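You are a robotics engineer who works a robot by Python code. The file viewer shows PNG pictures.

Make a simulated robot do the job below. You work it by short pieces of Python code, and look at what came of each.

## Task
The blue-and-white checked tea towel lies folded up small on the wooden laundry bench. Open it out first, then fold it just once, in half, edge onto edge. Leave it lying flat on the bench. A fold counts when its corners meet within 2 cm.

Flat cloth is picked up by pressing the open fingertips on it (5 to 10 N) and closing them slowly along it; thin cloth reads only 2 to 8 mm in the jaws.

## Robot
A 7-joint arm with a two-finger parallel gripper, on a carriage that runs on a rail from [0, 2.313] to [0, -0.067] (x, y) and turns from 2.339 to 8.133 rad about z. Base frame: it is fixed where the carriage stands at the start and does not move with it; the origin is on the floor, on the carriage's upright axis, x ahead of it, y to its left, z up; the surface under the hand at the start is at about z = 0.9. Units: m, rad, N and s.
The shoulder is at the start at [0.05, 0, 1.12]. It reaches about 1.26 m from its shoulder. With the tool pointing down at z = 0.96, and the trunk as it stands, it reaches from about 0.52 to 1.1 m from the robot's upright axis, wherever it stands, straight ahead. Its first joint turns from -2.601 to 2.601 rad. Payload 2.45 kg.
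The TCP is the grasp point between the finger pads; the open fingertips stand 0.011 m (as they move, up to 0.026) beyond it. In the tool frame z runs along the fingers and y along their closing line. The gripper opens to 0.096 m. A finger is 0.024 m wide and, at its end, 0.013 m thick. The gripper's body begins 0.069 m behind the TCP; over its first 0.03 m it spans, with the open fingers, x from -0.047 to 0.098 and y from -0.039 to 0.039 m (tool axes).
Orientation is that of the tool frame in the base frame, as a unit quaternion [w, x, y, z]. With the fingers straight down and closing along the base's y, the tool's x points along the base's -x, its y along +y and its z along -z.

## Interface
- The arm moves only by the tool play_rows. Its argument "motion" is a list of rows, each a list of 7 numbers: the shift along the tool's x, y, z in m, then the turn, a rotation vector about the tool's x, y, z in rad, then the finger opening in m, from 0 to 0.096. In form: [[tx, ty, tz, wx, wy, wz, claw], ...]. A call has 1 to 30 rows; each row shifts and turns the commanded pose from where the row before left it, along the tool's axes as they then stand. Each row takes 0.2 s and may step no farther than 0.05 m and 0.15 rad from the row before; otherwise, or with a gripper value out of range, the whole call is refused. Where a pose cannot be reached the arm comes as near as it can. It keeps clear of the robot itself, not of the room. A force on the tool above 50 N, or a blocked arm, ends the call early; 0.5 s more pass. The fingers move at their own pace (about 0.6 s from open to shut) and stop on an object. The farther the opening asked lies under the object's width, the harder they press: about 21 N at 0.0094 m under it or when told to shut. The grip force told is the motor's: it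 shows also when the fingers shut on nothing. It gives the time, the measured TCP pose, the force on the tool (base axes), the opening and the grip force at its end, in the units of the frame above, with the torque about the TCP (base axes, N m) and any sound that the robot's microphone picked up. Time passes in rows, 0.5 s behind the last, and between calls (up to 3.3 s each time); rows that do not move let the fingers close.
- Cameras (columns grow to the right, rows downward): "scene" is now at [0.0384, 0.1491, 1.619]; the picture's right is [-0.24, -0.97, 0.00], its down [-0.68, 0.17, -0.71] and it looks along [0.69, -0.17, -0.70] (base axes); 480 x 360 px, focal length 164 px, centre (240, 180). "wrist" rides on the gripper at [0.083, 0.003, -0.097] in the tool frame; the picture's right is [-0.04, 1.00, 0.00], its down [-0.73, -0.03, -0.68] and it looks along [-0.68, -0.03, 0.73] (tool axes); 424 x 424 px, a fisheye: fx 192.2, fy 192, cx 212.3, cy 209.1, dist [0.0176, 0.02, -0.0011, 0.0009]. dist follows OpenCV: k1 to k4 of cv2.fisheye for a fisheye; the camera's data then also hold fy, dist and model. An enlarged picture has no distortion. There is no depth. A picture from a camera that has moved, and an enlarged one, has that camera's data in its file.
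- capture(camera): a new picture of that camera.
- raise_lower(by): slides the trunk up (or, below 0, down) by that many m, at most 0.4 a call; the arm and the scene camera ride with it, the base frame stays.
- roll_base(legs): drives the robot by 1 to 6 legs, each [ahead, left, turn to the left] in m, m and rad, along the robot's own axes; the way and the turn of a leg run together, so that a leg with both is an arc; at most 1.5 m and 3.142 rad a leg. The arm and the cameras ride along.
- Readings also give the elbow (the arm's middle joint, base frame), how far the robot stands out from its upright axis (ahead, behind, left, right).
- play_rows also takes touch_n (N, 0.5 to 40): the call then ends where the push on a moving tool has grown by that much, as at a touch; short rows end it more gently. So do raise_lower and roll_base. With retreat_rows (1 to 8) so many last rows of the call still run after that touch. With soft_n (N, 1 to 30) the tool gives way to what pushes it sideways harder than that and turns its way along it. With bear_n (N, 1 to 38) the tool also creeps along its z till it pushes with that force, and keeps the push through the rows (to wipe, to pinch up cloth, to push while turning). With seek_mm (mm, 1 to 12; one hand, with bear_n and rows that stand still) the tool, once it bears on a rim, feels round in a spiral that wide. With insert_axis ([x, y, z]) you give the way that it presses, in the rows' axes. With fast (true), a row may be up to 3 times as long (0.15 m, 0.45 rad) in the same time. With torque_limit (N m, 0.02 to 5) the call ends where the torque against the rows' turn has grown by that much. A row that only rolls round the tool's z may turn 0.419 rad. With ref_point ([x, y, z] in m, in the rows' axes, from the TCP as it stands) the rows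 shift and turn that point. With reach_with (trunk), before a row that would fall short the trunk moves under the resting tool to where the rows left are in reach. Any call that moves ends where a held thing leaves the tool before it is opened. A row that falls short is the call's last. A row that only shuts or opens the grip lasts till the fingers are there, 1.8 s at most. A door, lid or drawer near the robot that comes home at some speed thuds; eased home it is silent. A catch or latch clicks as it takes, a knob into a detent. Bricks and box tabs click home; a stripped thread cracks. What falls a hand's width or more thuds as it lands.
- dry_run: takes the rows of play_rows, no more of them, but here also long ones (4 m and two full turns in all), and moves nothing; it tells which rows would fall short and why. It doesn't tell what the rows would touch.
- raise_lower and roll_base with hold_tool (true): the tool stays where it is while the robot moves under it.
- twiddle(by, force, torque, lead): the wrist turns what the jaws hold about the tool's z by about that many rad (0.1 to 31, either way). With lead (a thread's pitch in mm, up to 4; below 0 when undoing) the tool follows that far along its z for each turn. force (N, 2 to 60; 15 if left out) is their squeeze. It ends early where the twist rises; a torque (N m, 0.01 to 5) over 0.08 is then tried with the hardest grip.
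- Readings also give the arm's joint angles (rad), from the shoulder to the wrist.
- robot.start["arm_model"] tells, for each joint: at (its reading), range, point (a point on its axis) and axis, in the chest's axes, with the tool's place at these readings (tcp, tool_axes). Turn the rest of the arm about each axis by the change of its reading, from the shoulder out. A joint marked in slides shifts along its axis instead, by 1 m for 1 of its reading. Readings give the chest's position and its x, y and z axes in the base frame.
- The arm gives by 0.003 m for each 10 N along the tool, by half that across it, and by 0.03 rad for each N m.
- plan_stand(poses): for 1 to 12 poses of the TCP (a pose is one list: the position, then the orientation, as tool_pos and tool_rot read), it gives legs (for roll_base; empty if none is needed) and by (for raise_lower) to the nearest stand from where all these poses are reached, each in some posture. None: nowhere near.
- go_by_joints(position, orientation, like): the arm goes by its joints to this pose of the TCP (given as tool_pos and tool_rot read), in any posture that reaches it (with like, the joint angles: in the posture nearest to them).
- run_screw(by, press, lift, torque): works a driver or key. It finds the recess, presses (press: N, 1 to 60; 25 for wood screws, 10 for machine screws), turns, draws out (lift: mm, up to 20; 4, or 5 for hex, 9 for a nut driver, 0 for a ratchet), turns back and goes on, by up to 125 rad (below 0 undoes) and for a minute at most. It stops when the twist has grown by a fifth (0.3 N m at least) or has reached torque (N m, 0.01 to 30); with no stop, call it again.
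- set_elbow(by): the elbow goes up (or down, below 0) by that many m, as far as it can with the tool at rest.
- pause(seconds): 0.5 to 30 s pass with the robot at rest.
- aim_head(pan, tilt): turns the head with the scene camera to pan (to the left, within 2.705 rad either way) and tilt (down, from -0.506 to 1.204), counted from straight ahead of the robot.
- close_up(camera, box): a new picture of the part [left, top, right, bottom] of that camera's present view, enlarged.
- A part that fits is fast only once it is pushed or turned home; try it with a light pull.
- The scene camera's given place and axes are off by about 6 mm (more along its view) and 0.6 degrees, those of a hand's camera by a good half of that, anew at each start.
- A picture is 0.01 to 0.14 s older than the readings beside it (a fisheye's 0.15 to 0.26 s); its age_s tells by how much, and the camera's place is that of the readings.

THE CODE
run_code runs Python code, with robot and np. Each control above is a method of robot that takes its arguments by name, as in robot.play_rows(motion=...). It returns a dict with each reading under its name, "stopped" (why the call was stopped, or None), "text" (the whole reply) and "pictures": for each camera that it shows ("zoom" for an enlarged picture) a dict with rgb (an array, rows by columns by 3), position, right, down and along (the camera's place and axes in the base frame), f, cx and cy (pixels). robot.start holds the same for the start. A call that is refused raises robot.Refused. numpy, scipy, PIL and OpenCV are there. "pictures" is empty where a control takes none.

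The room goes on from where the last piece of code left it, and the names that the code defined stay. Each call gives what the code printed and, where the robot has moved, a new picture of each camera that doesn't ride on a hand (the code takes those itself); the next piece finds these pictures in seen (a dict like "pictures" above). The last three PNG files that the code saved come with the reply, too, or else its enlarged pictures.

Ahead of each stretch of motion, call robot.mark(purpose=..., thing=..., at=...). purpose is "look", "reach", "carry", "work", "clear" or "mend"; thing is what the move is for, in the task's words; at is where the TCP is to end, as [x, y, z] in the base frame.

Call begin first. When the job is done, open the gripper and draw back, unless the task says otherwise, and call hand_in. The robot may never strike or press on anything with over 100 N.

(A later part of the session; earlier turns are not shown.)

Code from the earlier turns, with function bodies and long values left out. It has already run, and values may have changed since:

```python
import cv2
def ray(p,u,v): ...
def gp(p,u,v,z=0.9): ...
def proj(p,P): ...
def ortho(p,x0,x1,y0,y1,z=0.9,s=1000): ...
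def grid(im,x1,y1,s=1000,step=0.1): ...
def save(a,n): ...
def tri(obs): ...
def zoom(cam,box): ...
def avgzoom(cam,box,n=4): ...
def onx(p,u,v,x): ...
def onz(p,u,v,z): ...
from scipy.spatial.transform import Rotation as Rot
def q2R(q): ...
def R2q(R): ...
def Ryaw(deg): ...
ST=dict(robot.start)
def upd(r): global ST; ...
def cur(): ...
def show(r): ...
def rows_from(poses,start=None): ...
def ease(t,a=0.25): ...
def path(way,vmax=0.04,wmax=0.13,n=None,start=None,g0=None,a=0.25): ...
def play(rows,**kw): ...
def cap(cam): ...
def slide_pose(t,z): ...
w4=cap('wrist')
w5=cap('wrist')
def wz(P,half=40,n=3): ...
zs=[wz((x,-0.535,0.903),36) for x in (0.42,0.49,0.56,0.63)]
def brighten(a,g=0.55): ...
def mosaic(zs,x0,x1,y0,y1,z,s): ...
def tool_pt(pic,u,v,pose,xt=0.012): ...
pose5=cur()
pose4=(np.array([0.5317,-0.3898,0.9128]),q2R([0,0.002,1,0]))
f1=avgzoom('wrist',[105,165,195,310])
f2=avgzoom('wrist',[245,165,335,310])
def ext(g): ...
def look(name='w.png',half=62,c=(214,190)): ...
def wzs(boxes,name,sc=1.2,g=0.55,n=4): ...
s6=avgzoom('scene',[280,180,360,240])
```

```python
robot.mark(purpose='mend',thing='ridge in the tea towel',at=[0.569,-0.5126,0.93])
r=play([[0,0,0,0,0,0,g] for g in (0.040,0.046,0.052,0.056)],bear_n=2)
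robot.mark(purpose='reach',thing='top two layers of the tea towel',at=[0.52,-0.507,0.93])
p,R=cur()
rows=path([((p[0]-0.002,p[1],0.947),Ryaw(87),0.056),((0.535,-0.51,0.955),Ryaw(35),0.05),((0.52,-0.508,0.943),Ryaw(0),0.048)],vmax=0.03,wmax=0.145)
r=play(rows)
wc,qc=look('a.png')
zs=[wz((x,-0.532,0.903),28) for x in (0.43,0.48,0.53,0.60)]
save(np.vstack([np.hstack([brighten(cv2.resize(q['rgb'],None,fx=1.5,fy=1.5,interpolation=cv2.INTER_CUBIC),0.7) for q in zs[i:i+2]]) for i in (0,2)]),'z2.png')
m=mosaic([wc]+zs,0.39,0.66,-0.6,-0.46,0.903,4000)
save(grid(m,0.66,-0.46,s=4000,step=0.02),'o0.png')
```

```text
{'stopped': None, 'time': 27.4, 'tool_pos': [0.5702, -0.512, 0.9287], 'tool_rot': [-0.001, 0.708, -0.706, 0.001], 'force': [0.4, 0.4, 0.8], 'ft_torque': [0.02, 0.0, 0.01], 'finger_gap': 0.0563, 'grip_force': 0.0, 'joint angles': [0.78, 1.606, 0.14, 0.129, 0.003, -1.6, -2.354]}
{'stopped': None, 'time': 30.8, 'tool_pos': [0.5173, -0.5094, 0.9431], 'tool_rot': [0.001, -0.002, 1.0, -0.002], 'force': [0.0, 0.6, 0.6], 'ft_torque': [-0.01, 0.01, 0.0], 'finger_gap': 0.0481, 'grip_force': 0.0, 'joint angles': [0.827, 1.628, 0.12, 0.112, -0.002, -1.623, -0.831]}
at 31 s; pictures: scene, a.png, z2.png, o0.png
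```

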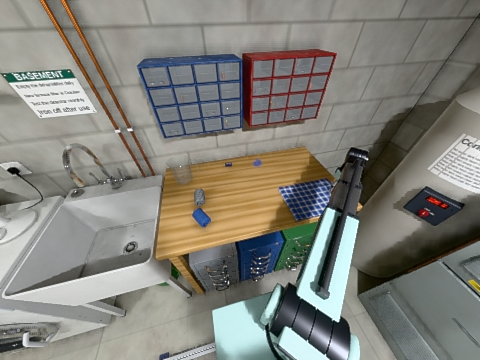

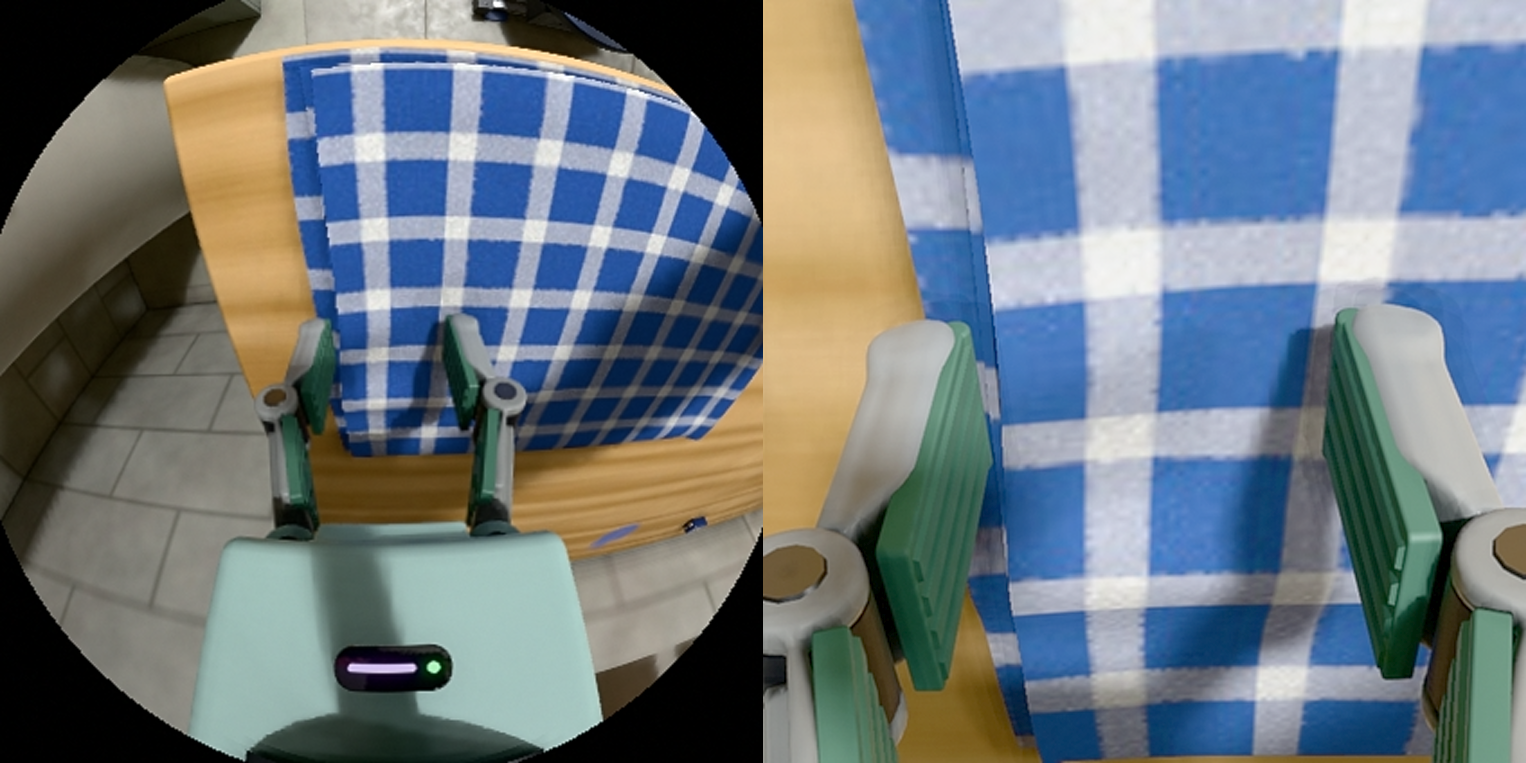

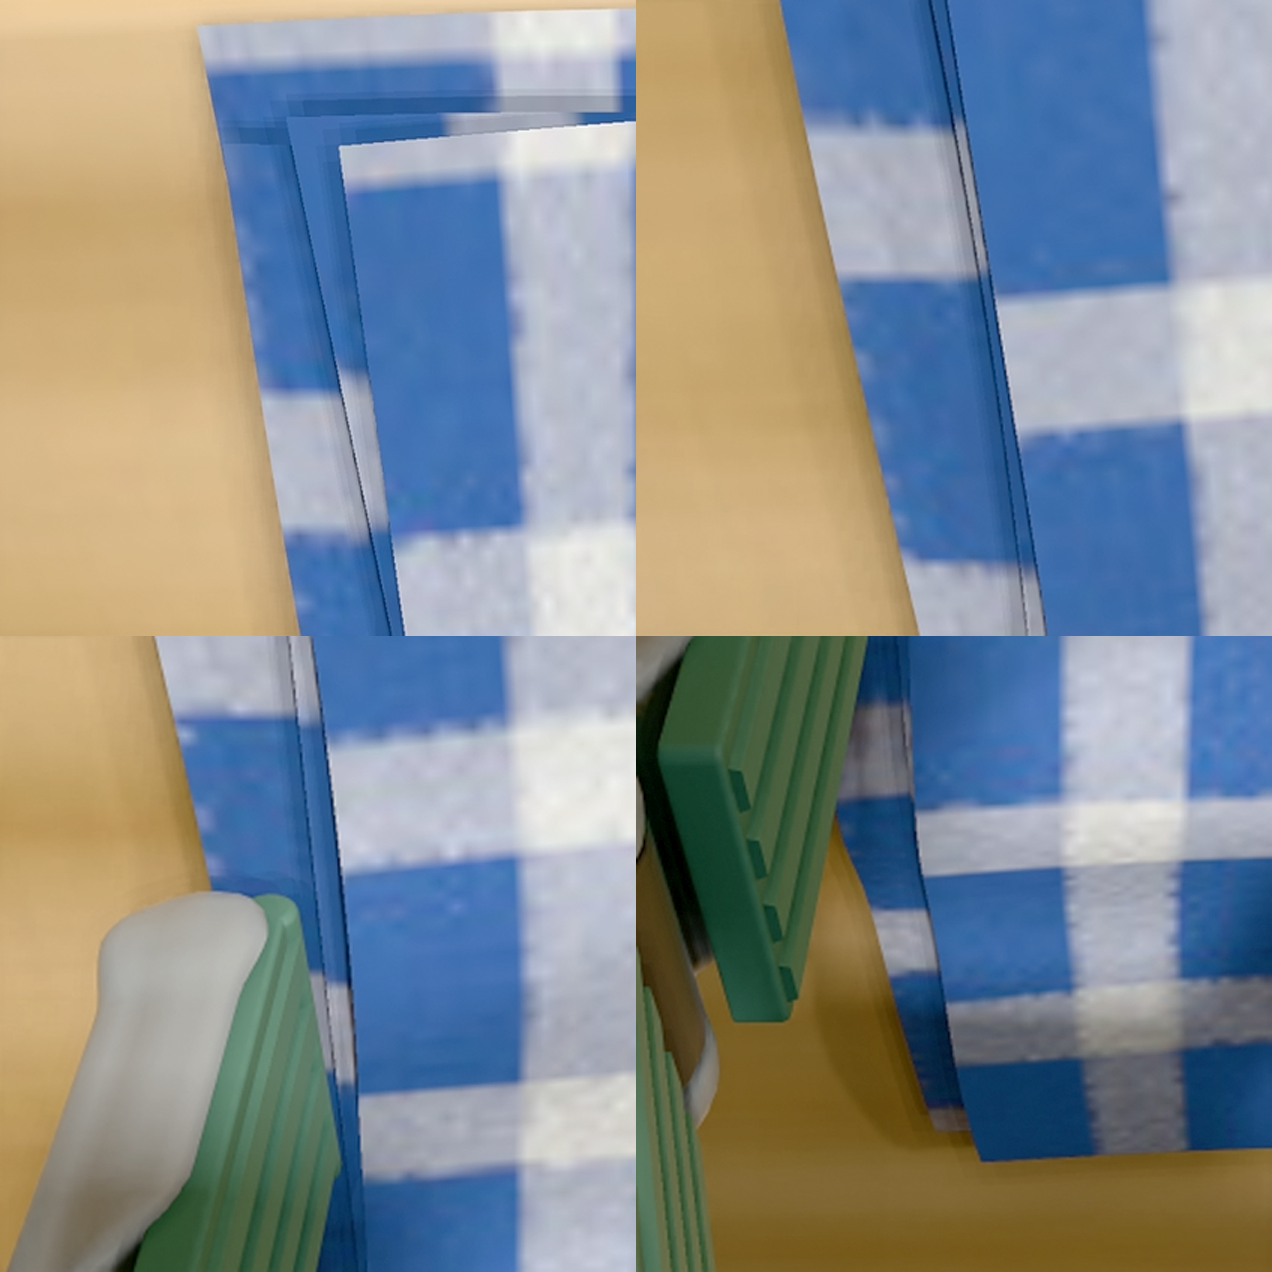

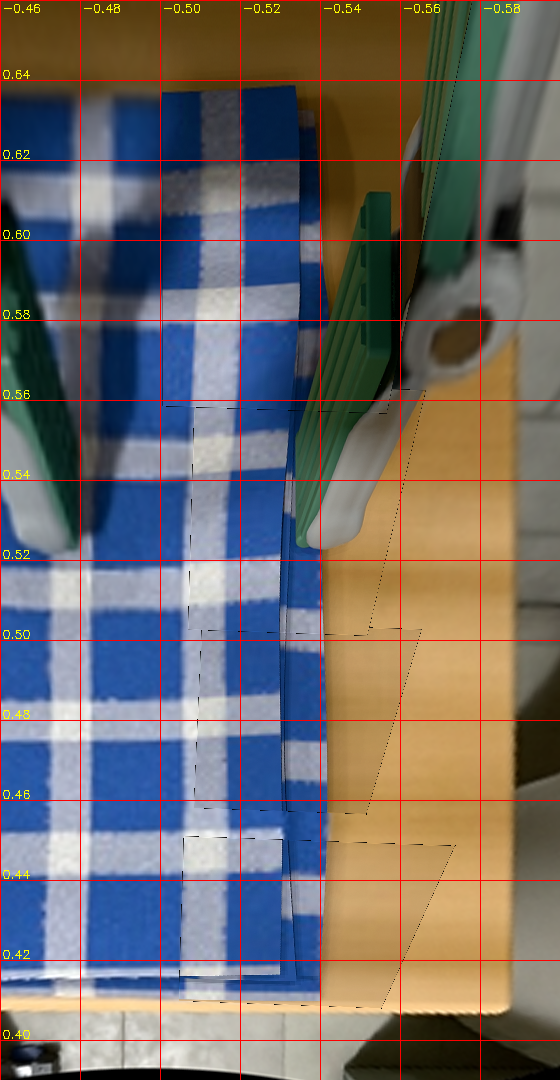

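```python
def Rt(yaw=0,rx=0,ry=0): return Rot.from_euler('x',rx,degrees=True)*Rot.from_euler('y',ry,degrees=True)*Ryaw(yaw)
robot.mark(purpose='reach',thing='top two layers of the tea towel',at=[0.518,-0.5133,0.9295])
r=play(path([((0.518,-0.5133,0.935),Rt(0,2.0),0.048)],vmax=0.005,wmax=0.02))
r=play([[0,0,0.001,0,0,0,0.048]]*7,touch_n=1.5)
print(q2R(ST['tool_rot']).as_matrix().round(3))
wc,qc=look('a.png',half=50)
```

```text
{'stopped': None, 'time': 31.8, 'tool_pos': [0.5186, -0.5135, 0.9344], 'tool_rot': [0.0, 0.004, 1.0, 0.017], 'force': [-0.9, 0.0, -0.9], 'ft_torque': [-0.01, -0.02, -0.05], 'finger_gap': 0.0481, 'grip_force': 0.0, 'joint angles': [0.838, 1.614, 0.126, 0.115, 0.024, -1.639, -0.829]}
{'stopped': None, 'time': 33.5, 'tool_pos': [0.5174, -0.5133, 0.9285], 'tool_rot': [0.001, 0.004, 1.0, 0.017], 'force': [0.3, 0.7, 1.8], 'ft_torque': [-0.05, -0.02, 0.01], 'finger_gap': 0.0483, 'grip_force': 0.6, 'joint angles': [0.838, 1.606, 0.124, 0.115, 0.023, -1.63, -0.829]}
[[-1.     0.008  0.002]
 [ 0.008  0.999  0.034]
 [-0.002  0.034 -0.999]]
at 33 s; pictures: scene, a.png
```

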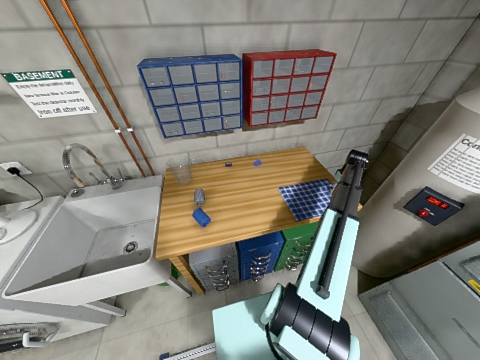

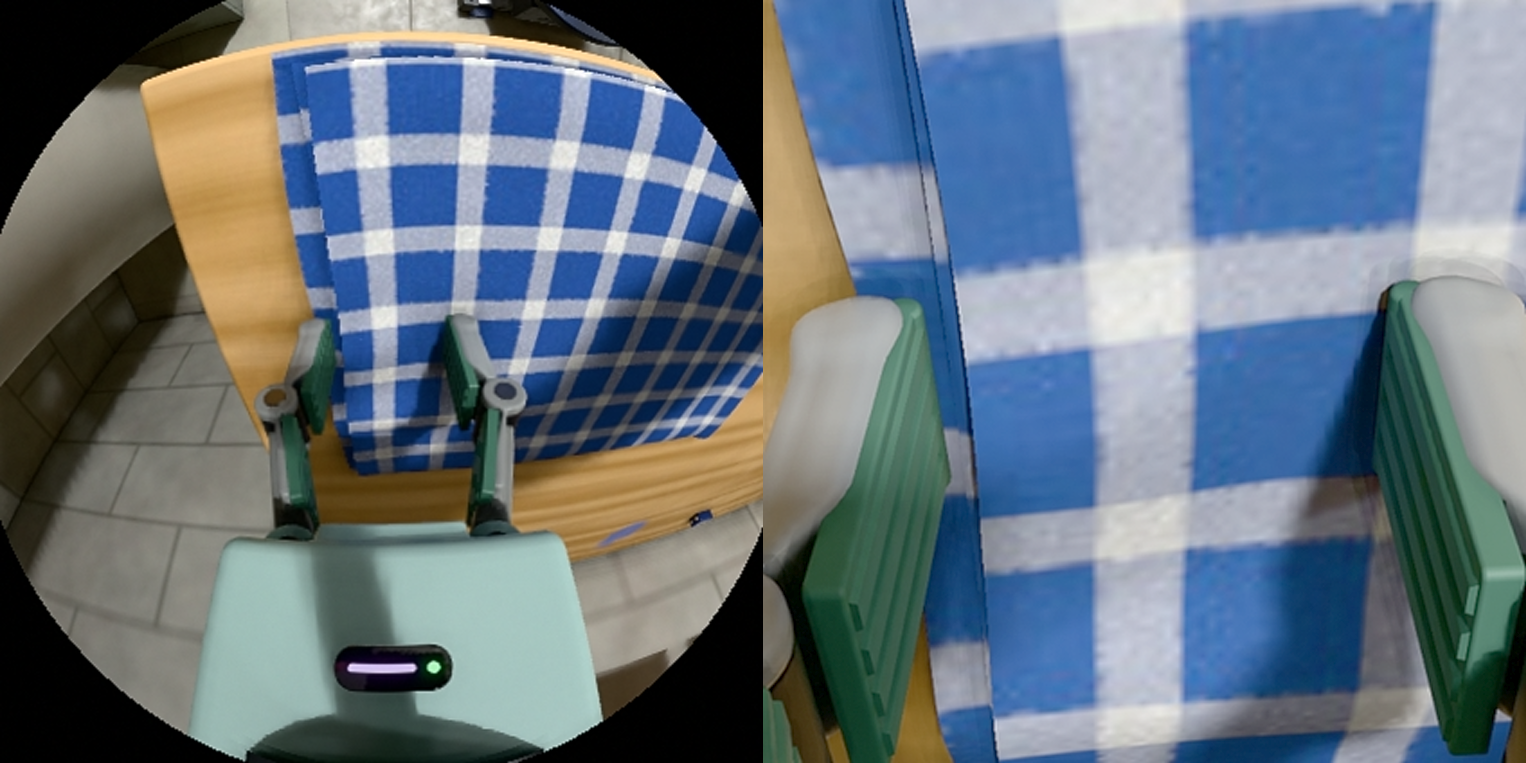

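```python
r=robot.capture(camera='wrist');print(r['text'])
r=upd(robot.pause(seconds=1.0));print(r['text'])
qs=wzs([(182,186,18),(254,184,18)],'a.png',1.8,0.7,4)
```

```text
taken
time: 34.5
tool_pos: [0.5173, -0.5133, 0.9282]
tool_rot: [0.001, 0.004, 1.0, 0.016]
force: [-0.4, 0.0, 2.6]
mean force: [-0.2, -0.23, 1.66]
ft_torque: [-0.06, 0.03, -0.02]
finger_gap: 0.0483
grip_force: 0.9
joint angles: [0.838, 1.606, 0.124, 0.115, 0.023, -1.628, -0.829]
elbow: [0.45, -0.4445, 1.1418]
trunk travel left (down, up): [-0.625, 0.085]
robot x, y, heading: [-0.001, -0.0009, 0.002]
stands out: [0.57, 0.267, 2.523, 0.573]
chest position: [-0.0002, 0.0002, 1.1202]
chest axes: [[1.0, 0.0, 0.0001], [0.0, 1.0, -0.0001], [-0.0001, 0.0001, 1.0]]
head pan, tilt: [-0.244, 0.775]
at 34 s; pictures: scene, a.png
```

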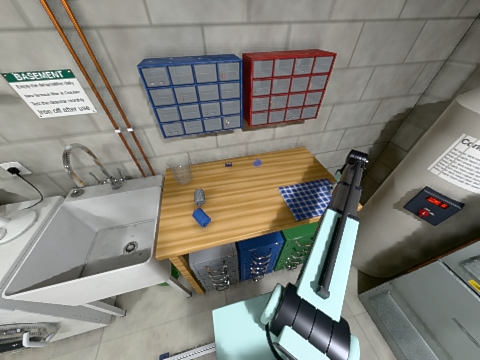

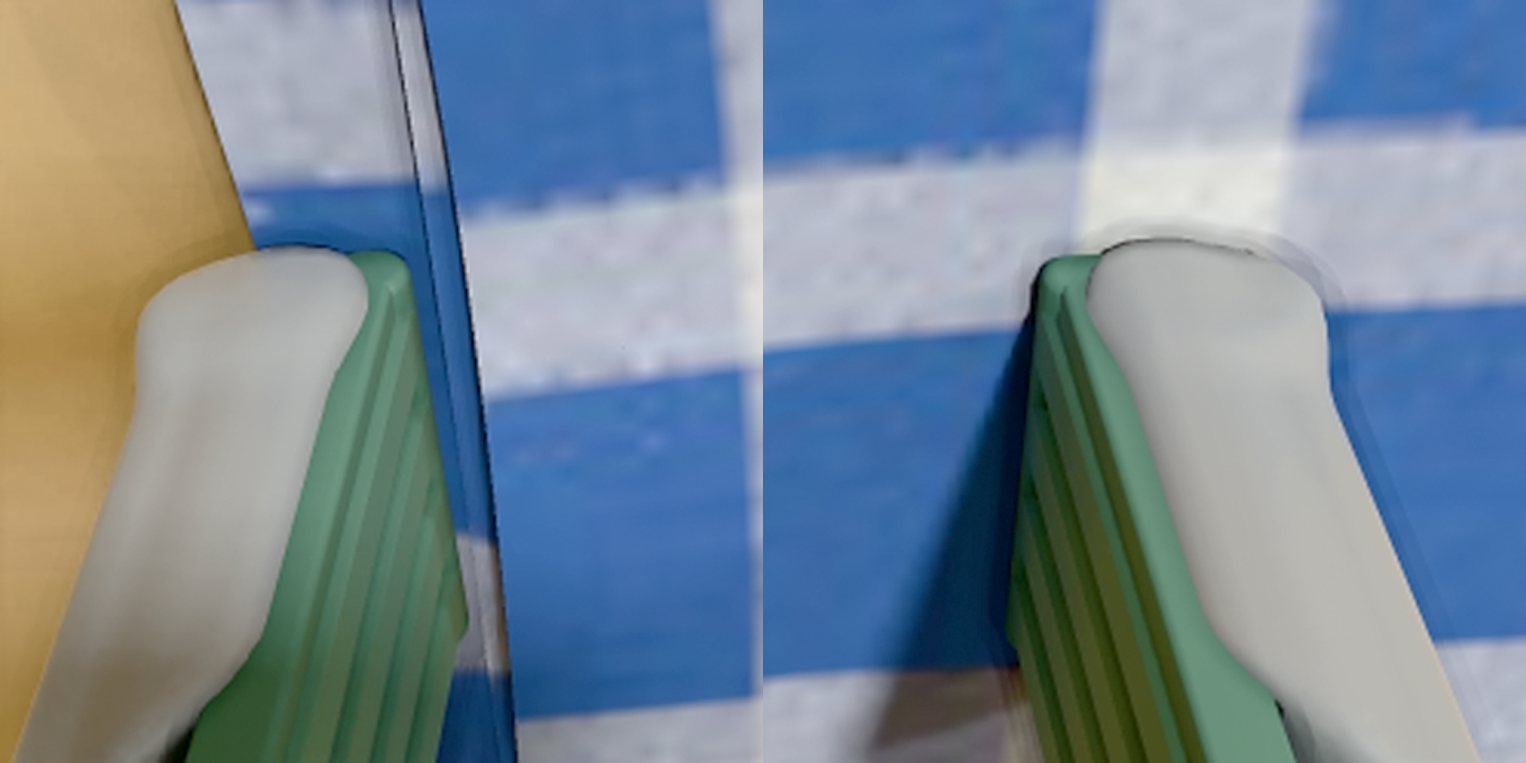

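```python
robot.mark(purpose='work',thing='top two layers of the tea towel',at=[0.518,-0.49,0.93])
r=play([[0,0,0,0.013,0,0,0.048]]*2+[[0,0,0,0,0,0,0.048]]*3,bear_n=2,ref_point=[0,0,0.025]);print(r['text'])
qs=wzs([(182,186,18),(254,184,18)],'a.png',1.8,0.7,4)
```

```text
{'stopped': None, 'time': 35.7, 'tool_pos': [0.5194, -0.5132, 0.9267], 'tool_rot': [-0.002, 0.005, 1.0, 0.006], 'force': [-0.3, 0.0, 0.8], 'ft_torque': [0.02, 0.03, -0.01], 'finger_gap': 0.0483, 'grip_force': 0.8, 'joint angles': [0.833, 1.606, 0.124, 0.113, 0.007, -1.616, -0.824]}
time: 35.7
tool_pos: [0.5194, -0.5132, 0.9267]
tool_rot: [-0.002, 0.005, 1.0, 0.006]
force: [-0.3, 0.0, 0.8]
mean force: [-0.04, 0.14, 1.68]
ft_torque: [0.02, 0.03, -0.01]
finger_gap: 0.0483
grip_force: 0.8
joint angles: [0.833, 1.606, 0.124, 0.113, 0.007, -1.616, -0.824]
elbow: [0.4513, -0.441, 1.1391]
joints allow a turn about the tool's z of: [3.84, -2.094]
trunk travel left (down, up): [-0.625, 0.085]
robot x, y, heading: [-0.001, -0.0009, 0.002]
stands out: [0.571, 0.267, 2.523, 0.568]
chest position: [-0.0002, 0.0002, 1.1202]
chest axes: [[1.0, 0.0, 0.0001], [0.0, 1.0, -0.0001], [-0.0001, 0.0001, 1.0]]
head pan, tilt: [-0.244, 0.775]
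at 36 s; pictures: scene, a.png
```

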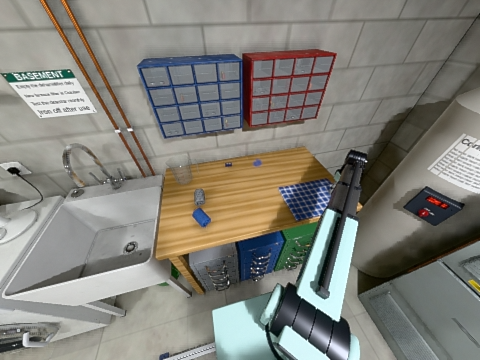

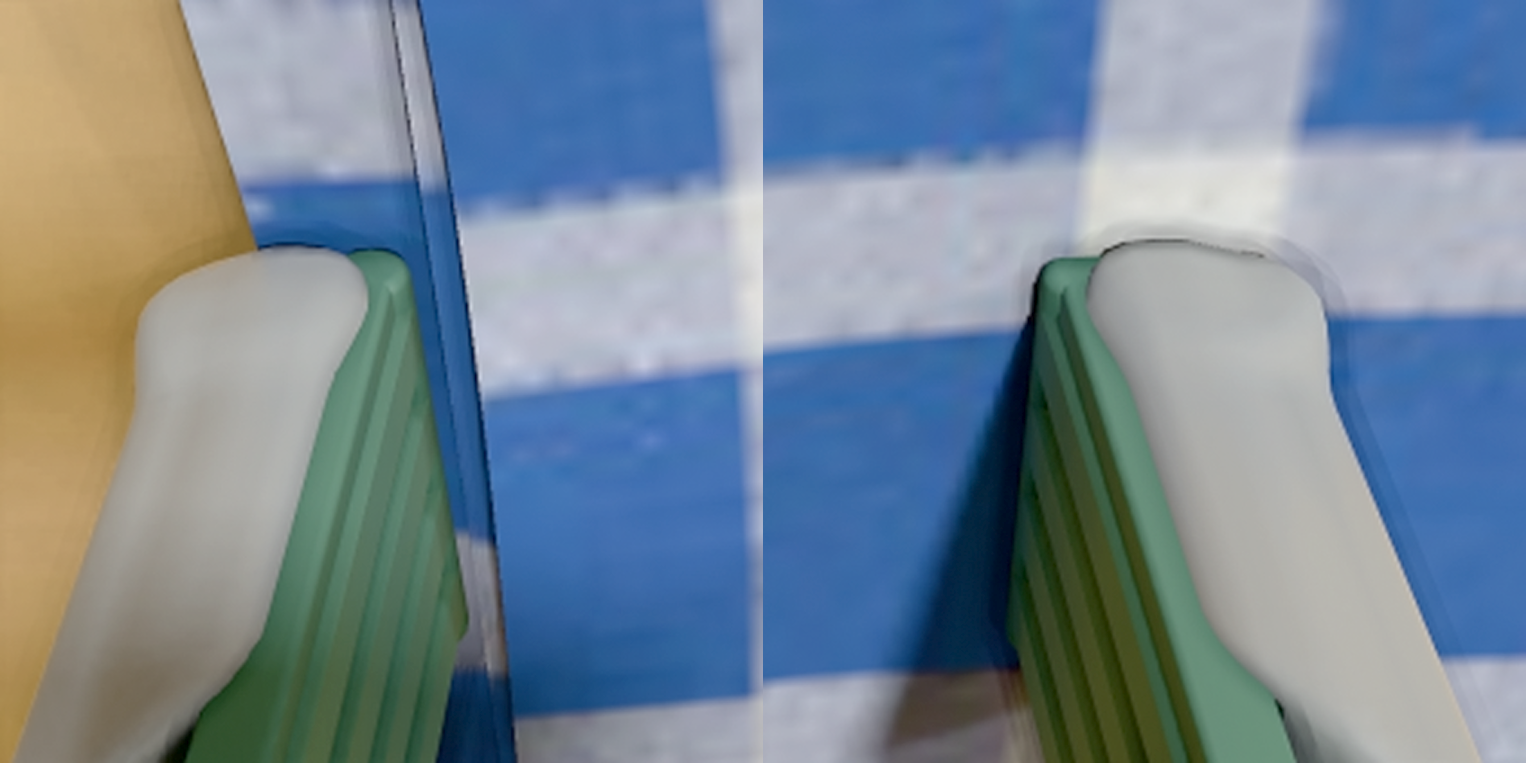

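```python
rows=[[0,0,0,0.012,0,0,0.048],[0,0,0,0,0,0,0.048]]+[[0,0.00175,0,0,0,0,g] for g in (0.0445,0.041,0.0375,0.034)]+[[0,0,0,0,0,0,0.034]]*2
r=play(rows,bear_n=2,ref_point=[0,0,0.025])
wc,qc=look('a.png',half=50)
```

```text
{'stopped': None, 'time': 37.5, 'tool_pos': [0.5187, -0.5059, 0.9298], 'tool_rot': [0.0, 0.005, 1.0, -0.001], 'force': [0.8, -1.3, 3.2], 'ft_torque': [0.04, 0.03, -0.02], 'finger_gap': 0.0339, 'grip_force': 0.1, 'joint angles': [0.824, 1.607, 0.119, 0.11, -0.002, -1.607, -0.815]}
at 38 s; pictures: scene, a.png
```

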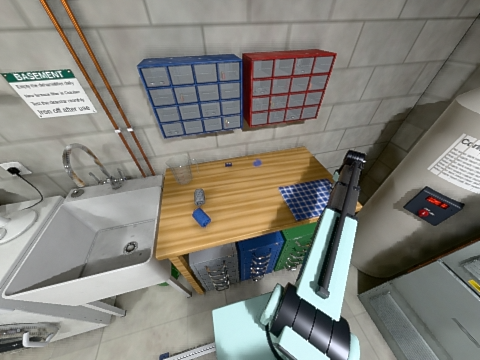

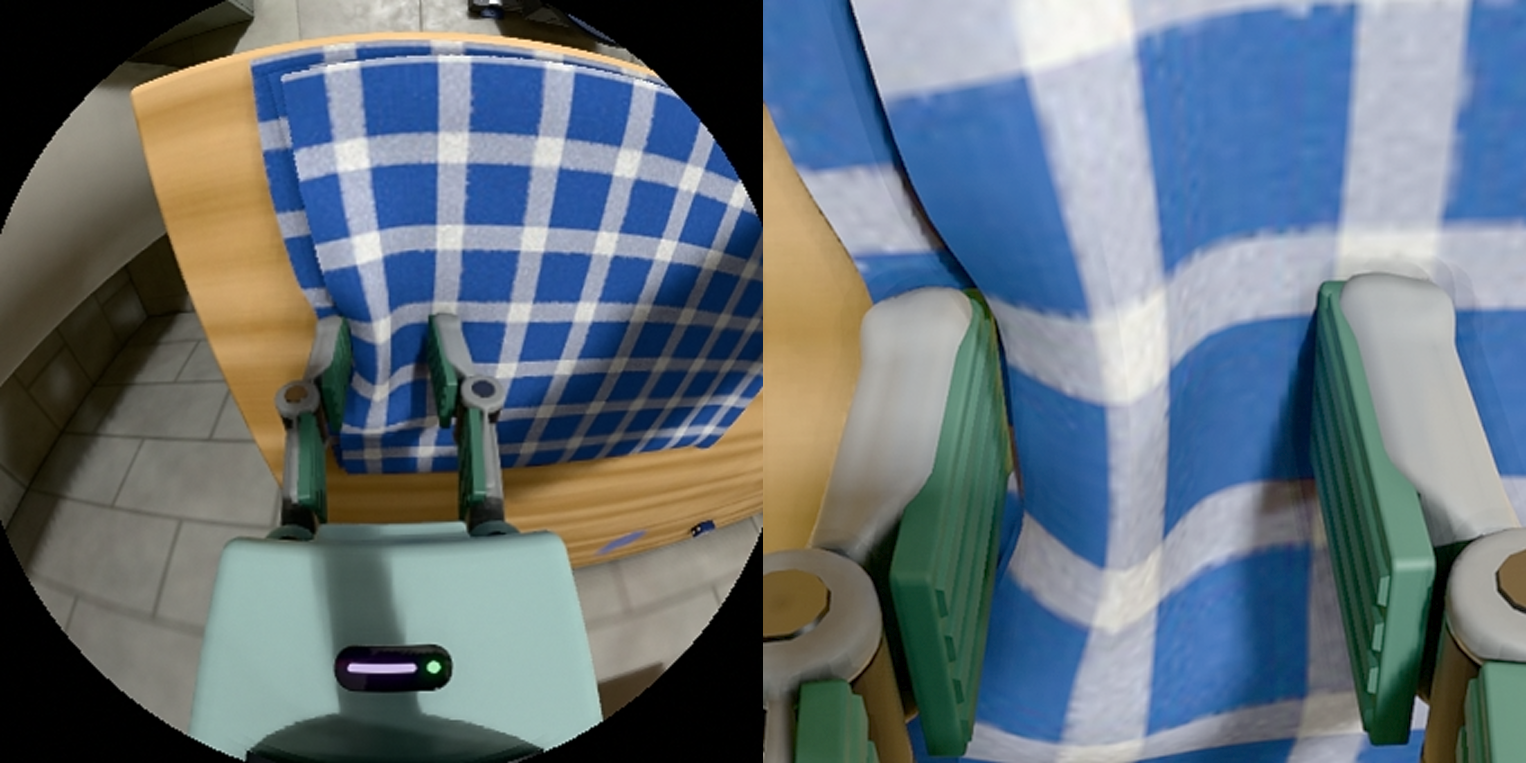

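```python
qs=wzs([(180,165,22),(190,200,22)],'a.png',1.8,0.6,5)
s6=avgzoom('scene',[290,180,360,232]);save(cv2.resize(s6['rgb'],None,fx=2.5,fy=2.5,interpolation=cv2.INTER_CUBIC),'z1.png')
```

```text
at 38 s; pictures: a.png, z1.png
```

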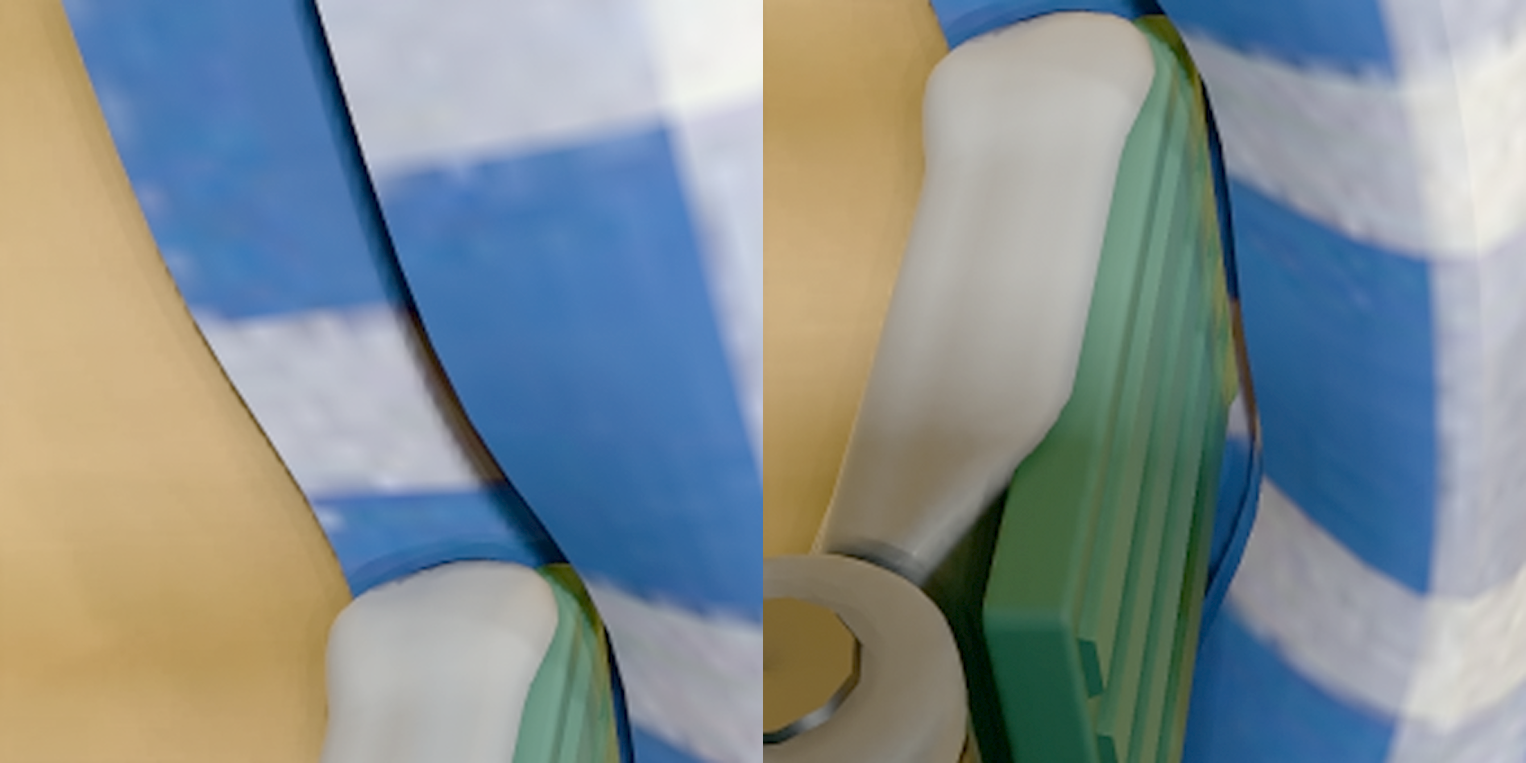

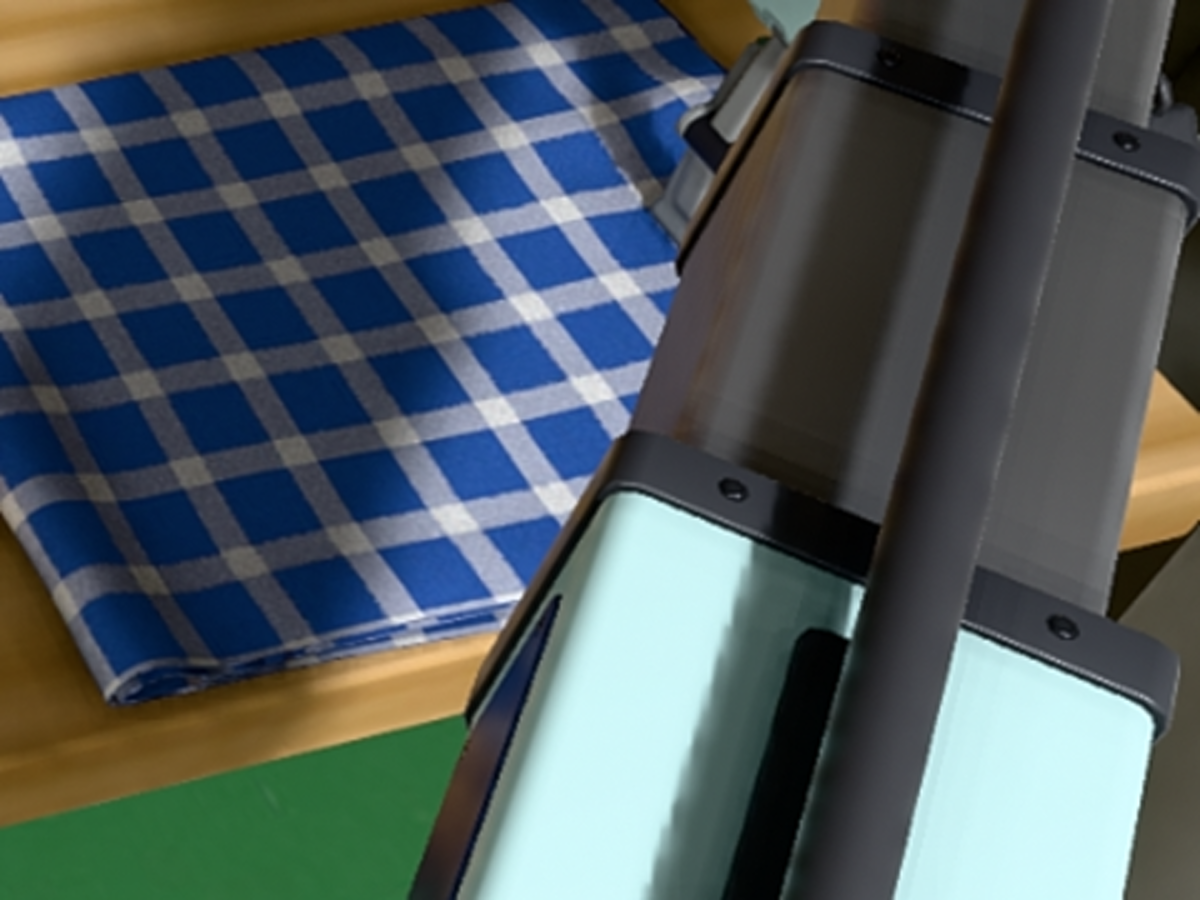

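```python
rows=[[0,0,0,0.0175,0,0,0.034]]*2+[[0,0,0,0,0,0,0.034]]*2
r=play(rows,bear_n=2,ref_point=[0,0.021,0.026])
wc,qc=look('b.png',half=50)
qs=wzs([(180,165,22),(190,200,22)],'a.png',1.8,0.6,5)
```

```text
{'stopped': None, 'time': 38.5, 'tool_pos': [0.5176, -0.5032, 0.9306], 'tool_rot': [0.0, 0.001, 1.0, -0.018], 'force': [0.1, -0.4, 2.3], 'ft_torque': [0.09, -0.01, -0.02], 'finger_gap': 0.0339, 'grip_force': 0.1, 'joint angles': [0.813, 1.609, 0.115, 0.106, -0.024, -1.583, -0.812]}
at 39 s; pictures: scene, b.png, a.png
```

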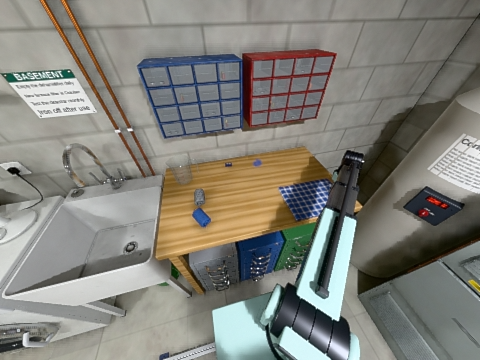

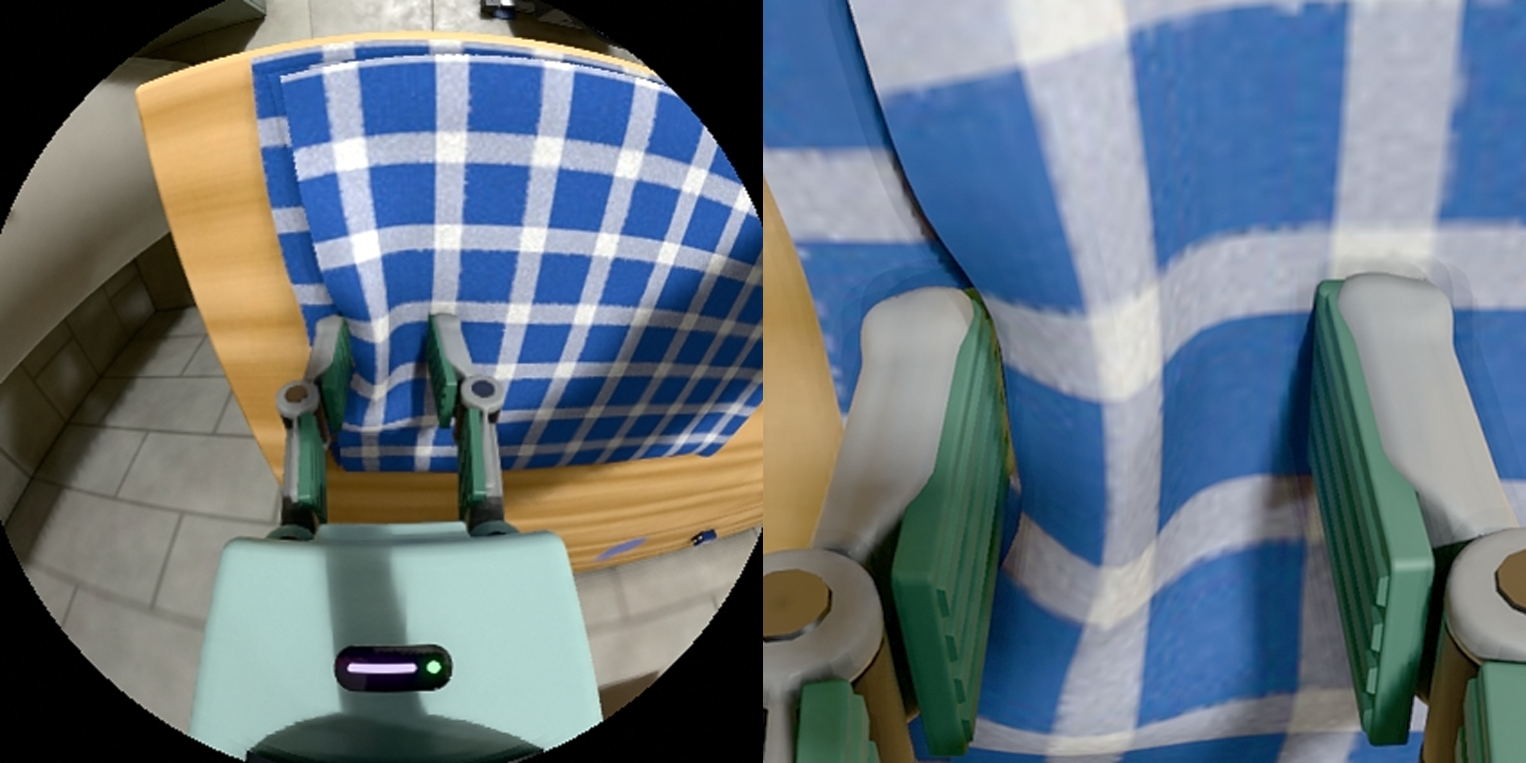

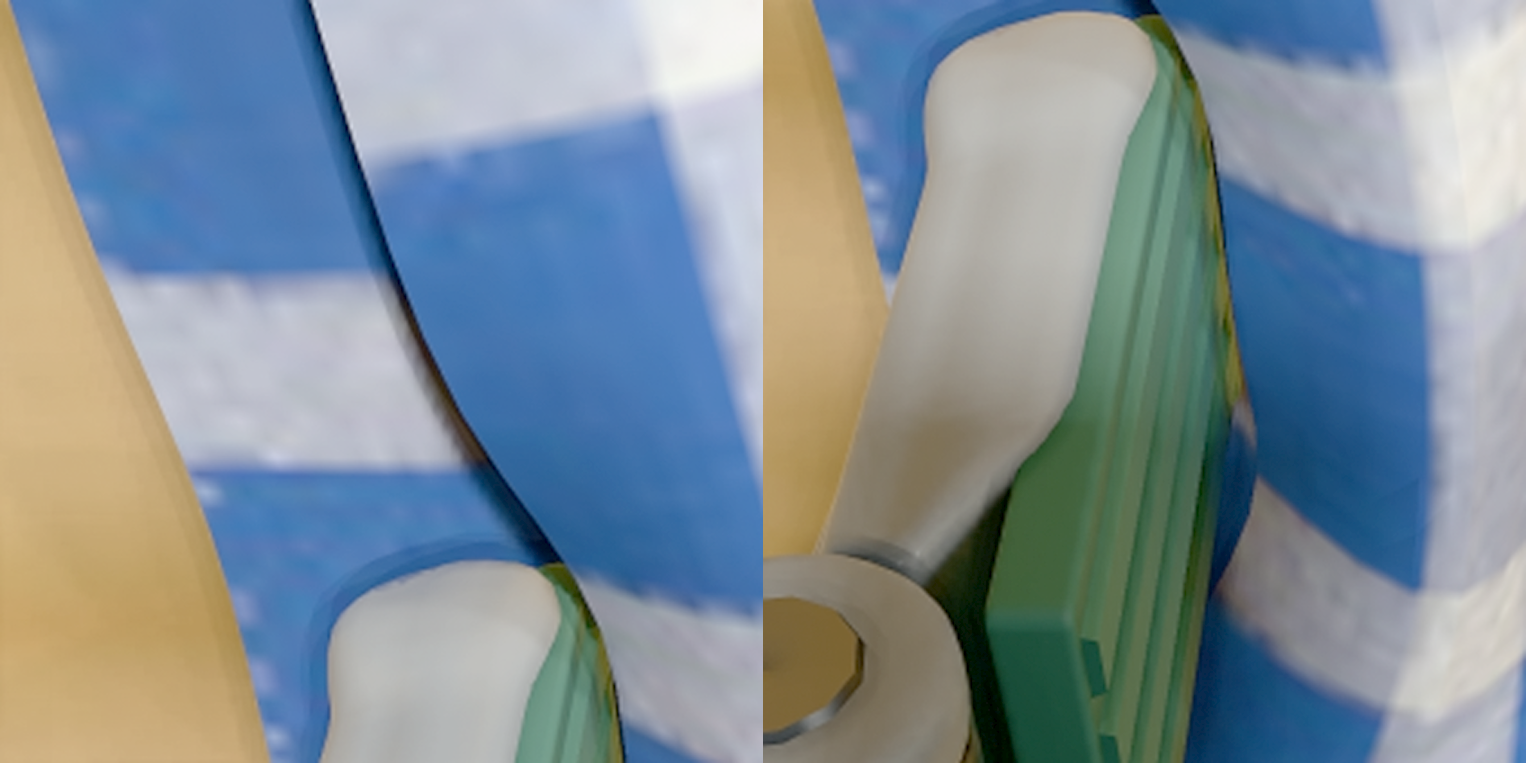

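```python
p,R=cur()
def tipB(g): return np.array([0,g/2+0.004,ext(g)])
B0=p+R.apply(tipB(0.034))
poses=[]
for g,t in zip((0.030,0.026,0.022,0.018,0.014,0.010,0.006),(2.5,3,3.6,4.3,5,6,7)):
    Q=Rt(0,-t);poses.append((B0-Q.apply(tipB(g)),Q,g))
rows=rows_from(poses)+[[0,0,0,0,0,0,0.0]]*2
r=play(rows,bear_n=2)
wc,qc=look('a.png',half=50)
p,R=cur()
r=play(path([((p[0],p[1]+0.006,p[2]+0.04),Rt(0,-7),0.0)],vmax=0.012,g0=0.0))
wc,qc=look('b.png',half=80)
s6=avgzoom('scene',[270,160,370,235]);save(cv2.resize(s6['rgb'],None,fx=2,fy=2,interpolation=cv2.INTER_CUBIC),'z1.png')
```

```text
{'stopped': None, 'time': 45.3, 'tool_pos': [0.5192, -0.4888, 0.9305], 'tool_rot': [0.001, 0.001, 0.998, -0.06], 'force': [0.2, -0.8, 2.1], 'ft_torque': [0.0, 0.03, -0.04], 'finger_gap': 0.0081, 'grip_force': 4.6, 'joint angles': [0.778, 1.609, 0.105, 0.094, -0.086, -1.524, -0.777]}
{'stopped': None, 'time': 46.8, 'tool_pos': [0.518, -0.4826, 0.9705], 'tool_rot': [0.0, 0.001, 0.998, -0.063], 'force': [-0.4, -0.4, -0.2], 'ft_torque': [0.03, -0.01, 0.0], 'finger_gap': 0.0054, 'grip_force': 20.4, 'joint angles': [0.77, 1.67, 0.103, 0.094, -0.093, -1.581, -0.773]}
at 47 s; pictures: scene, a.png, b.png, z1.png
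```

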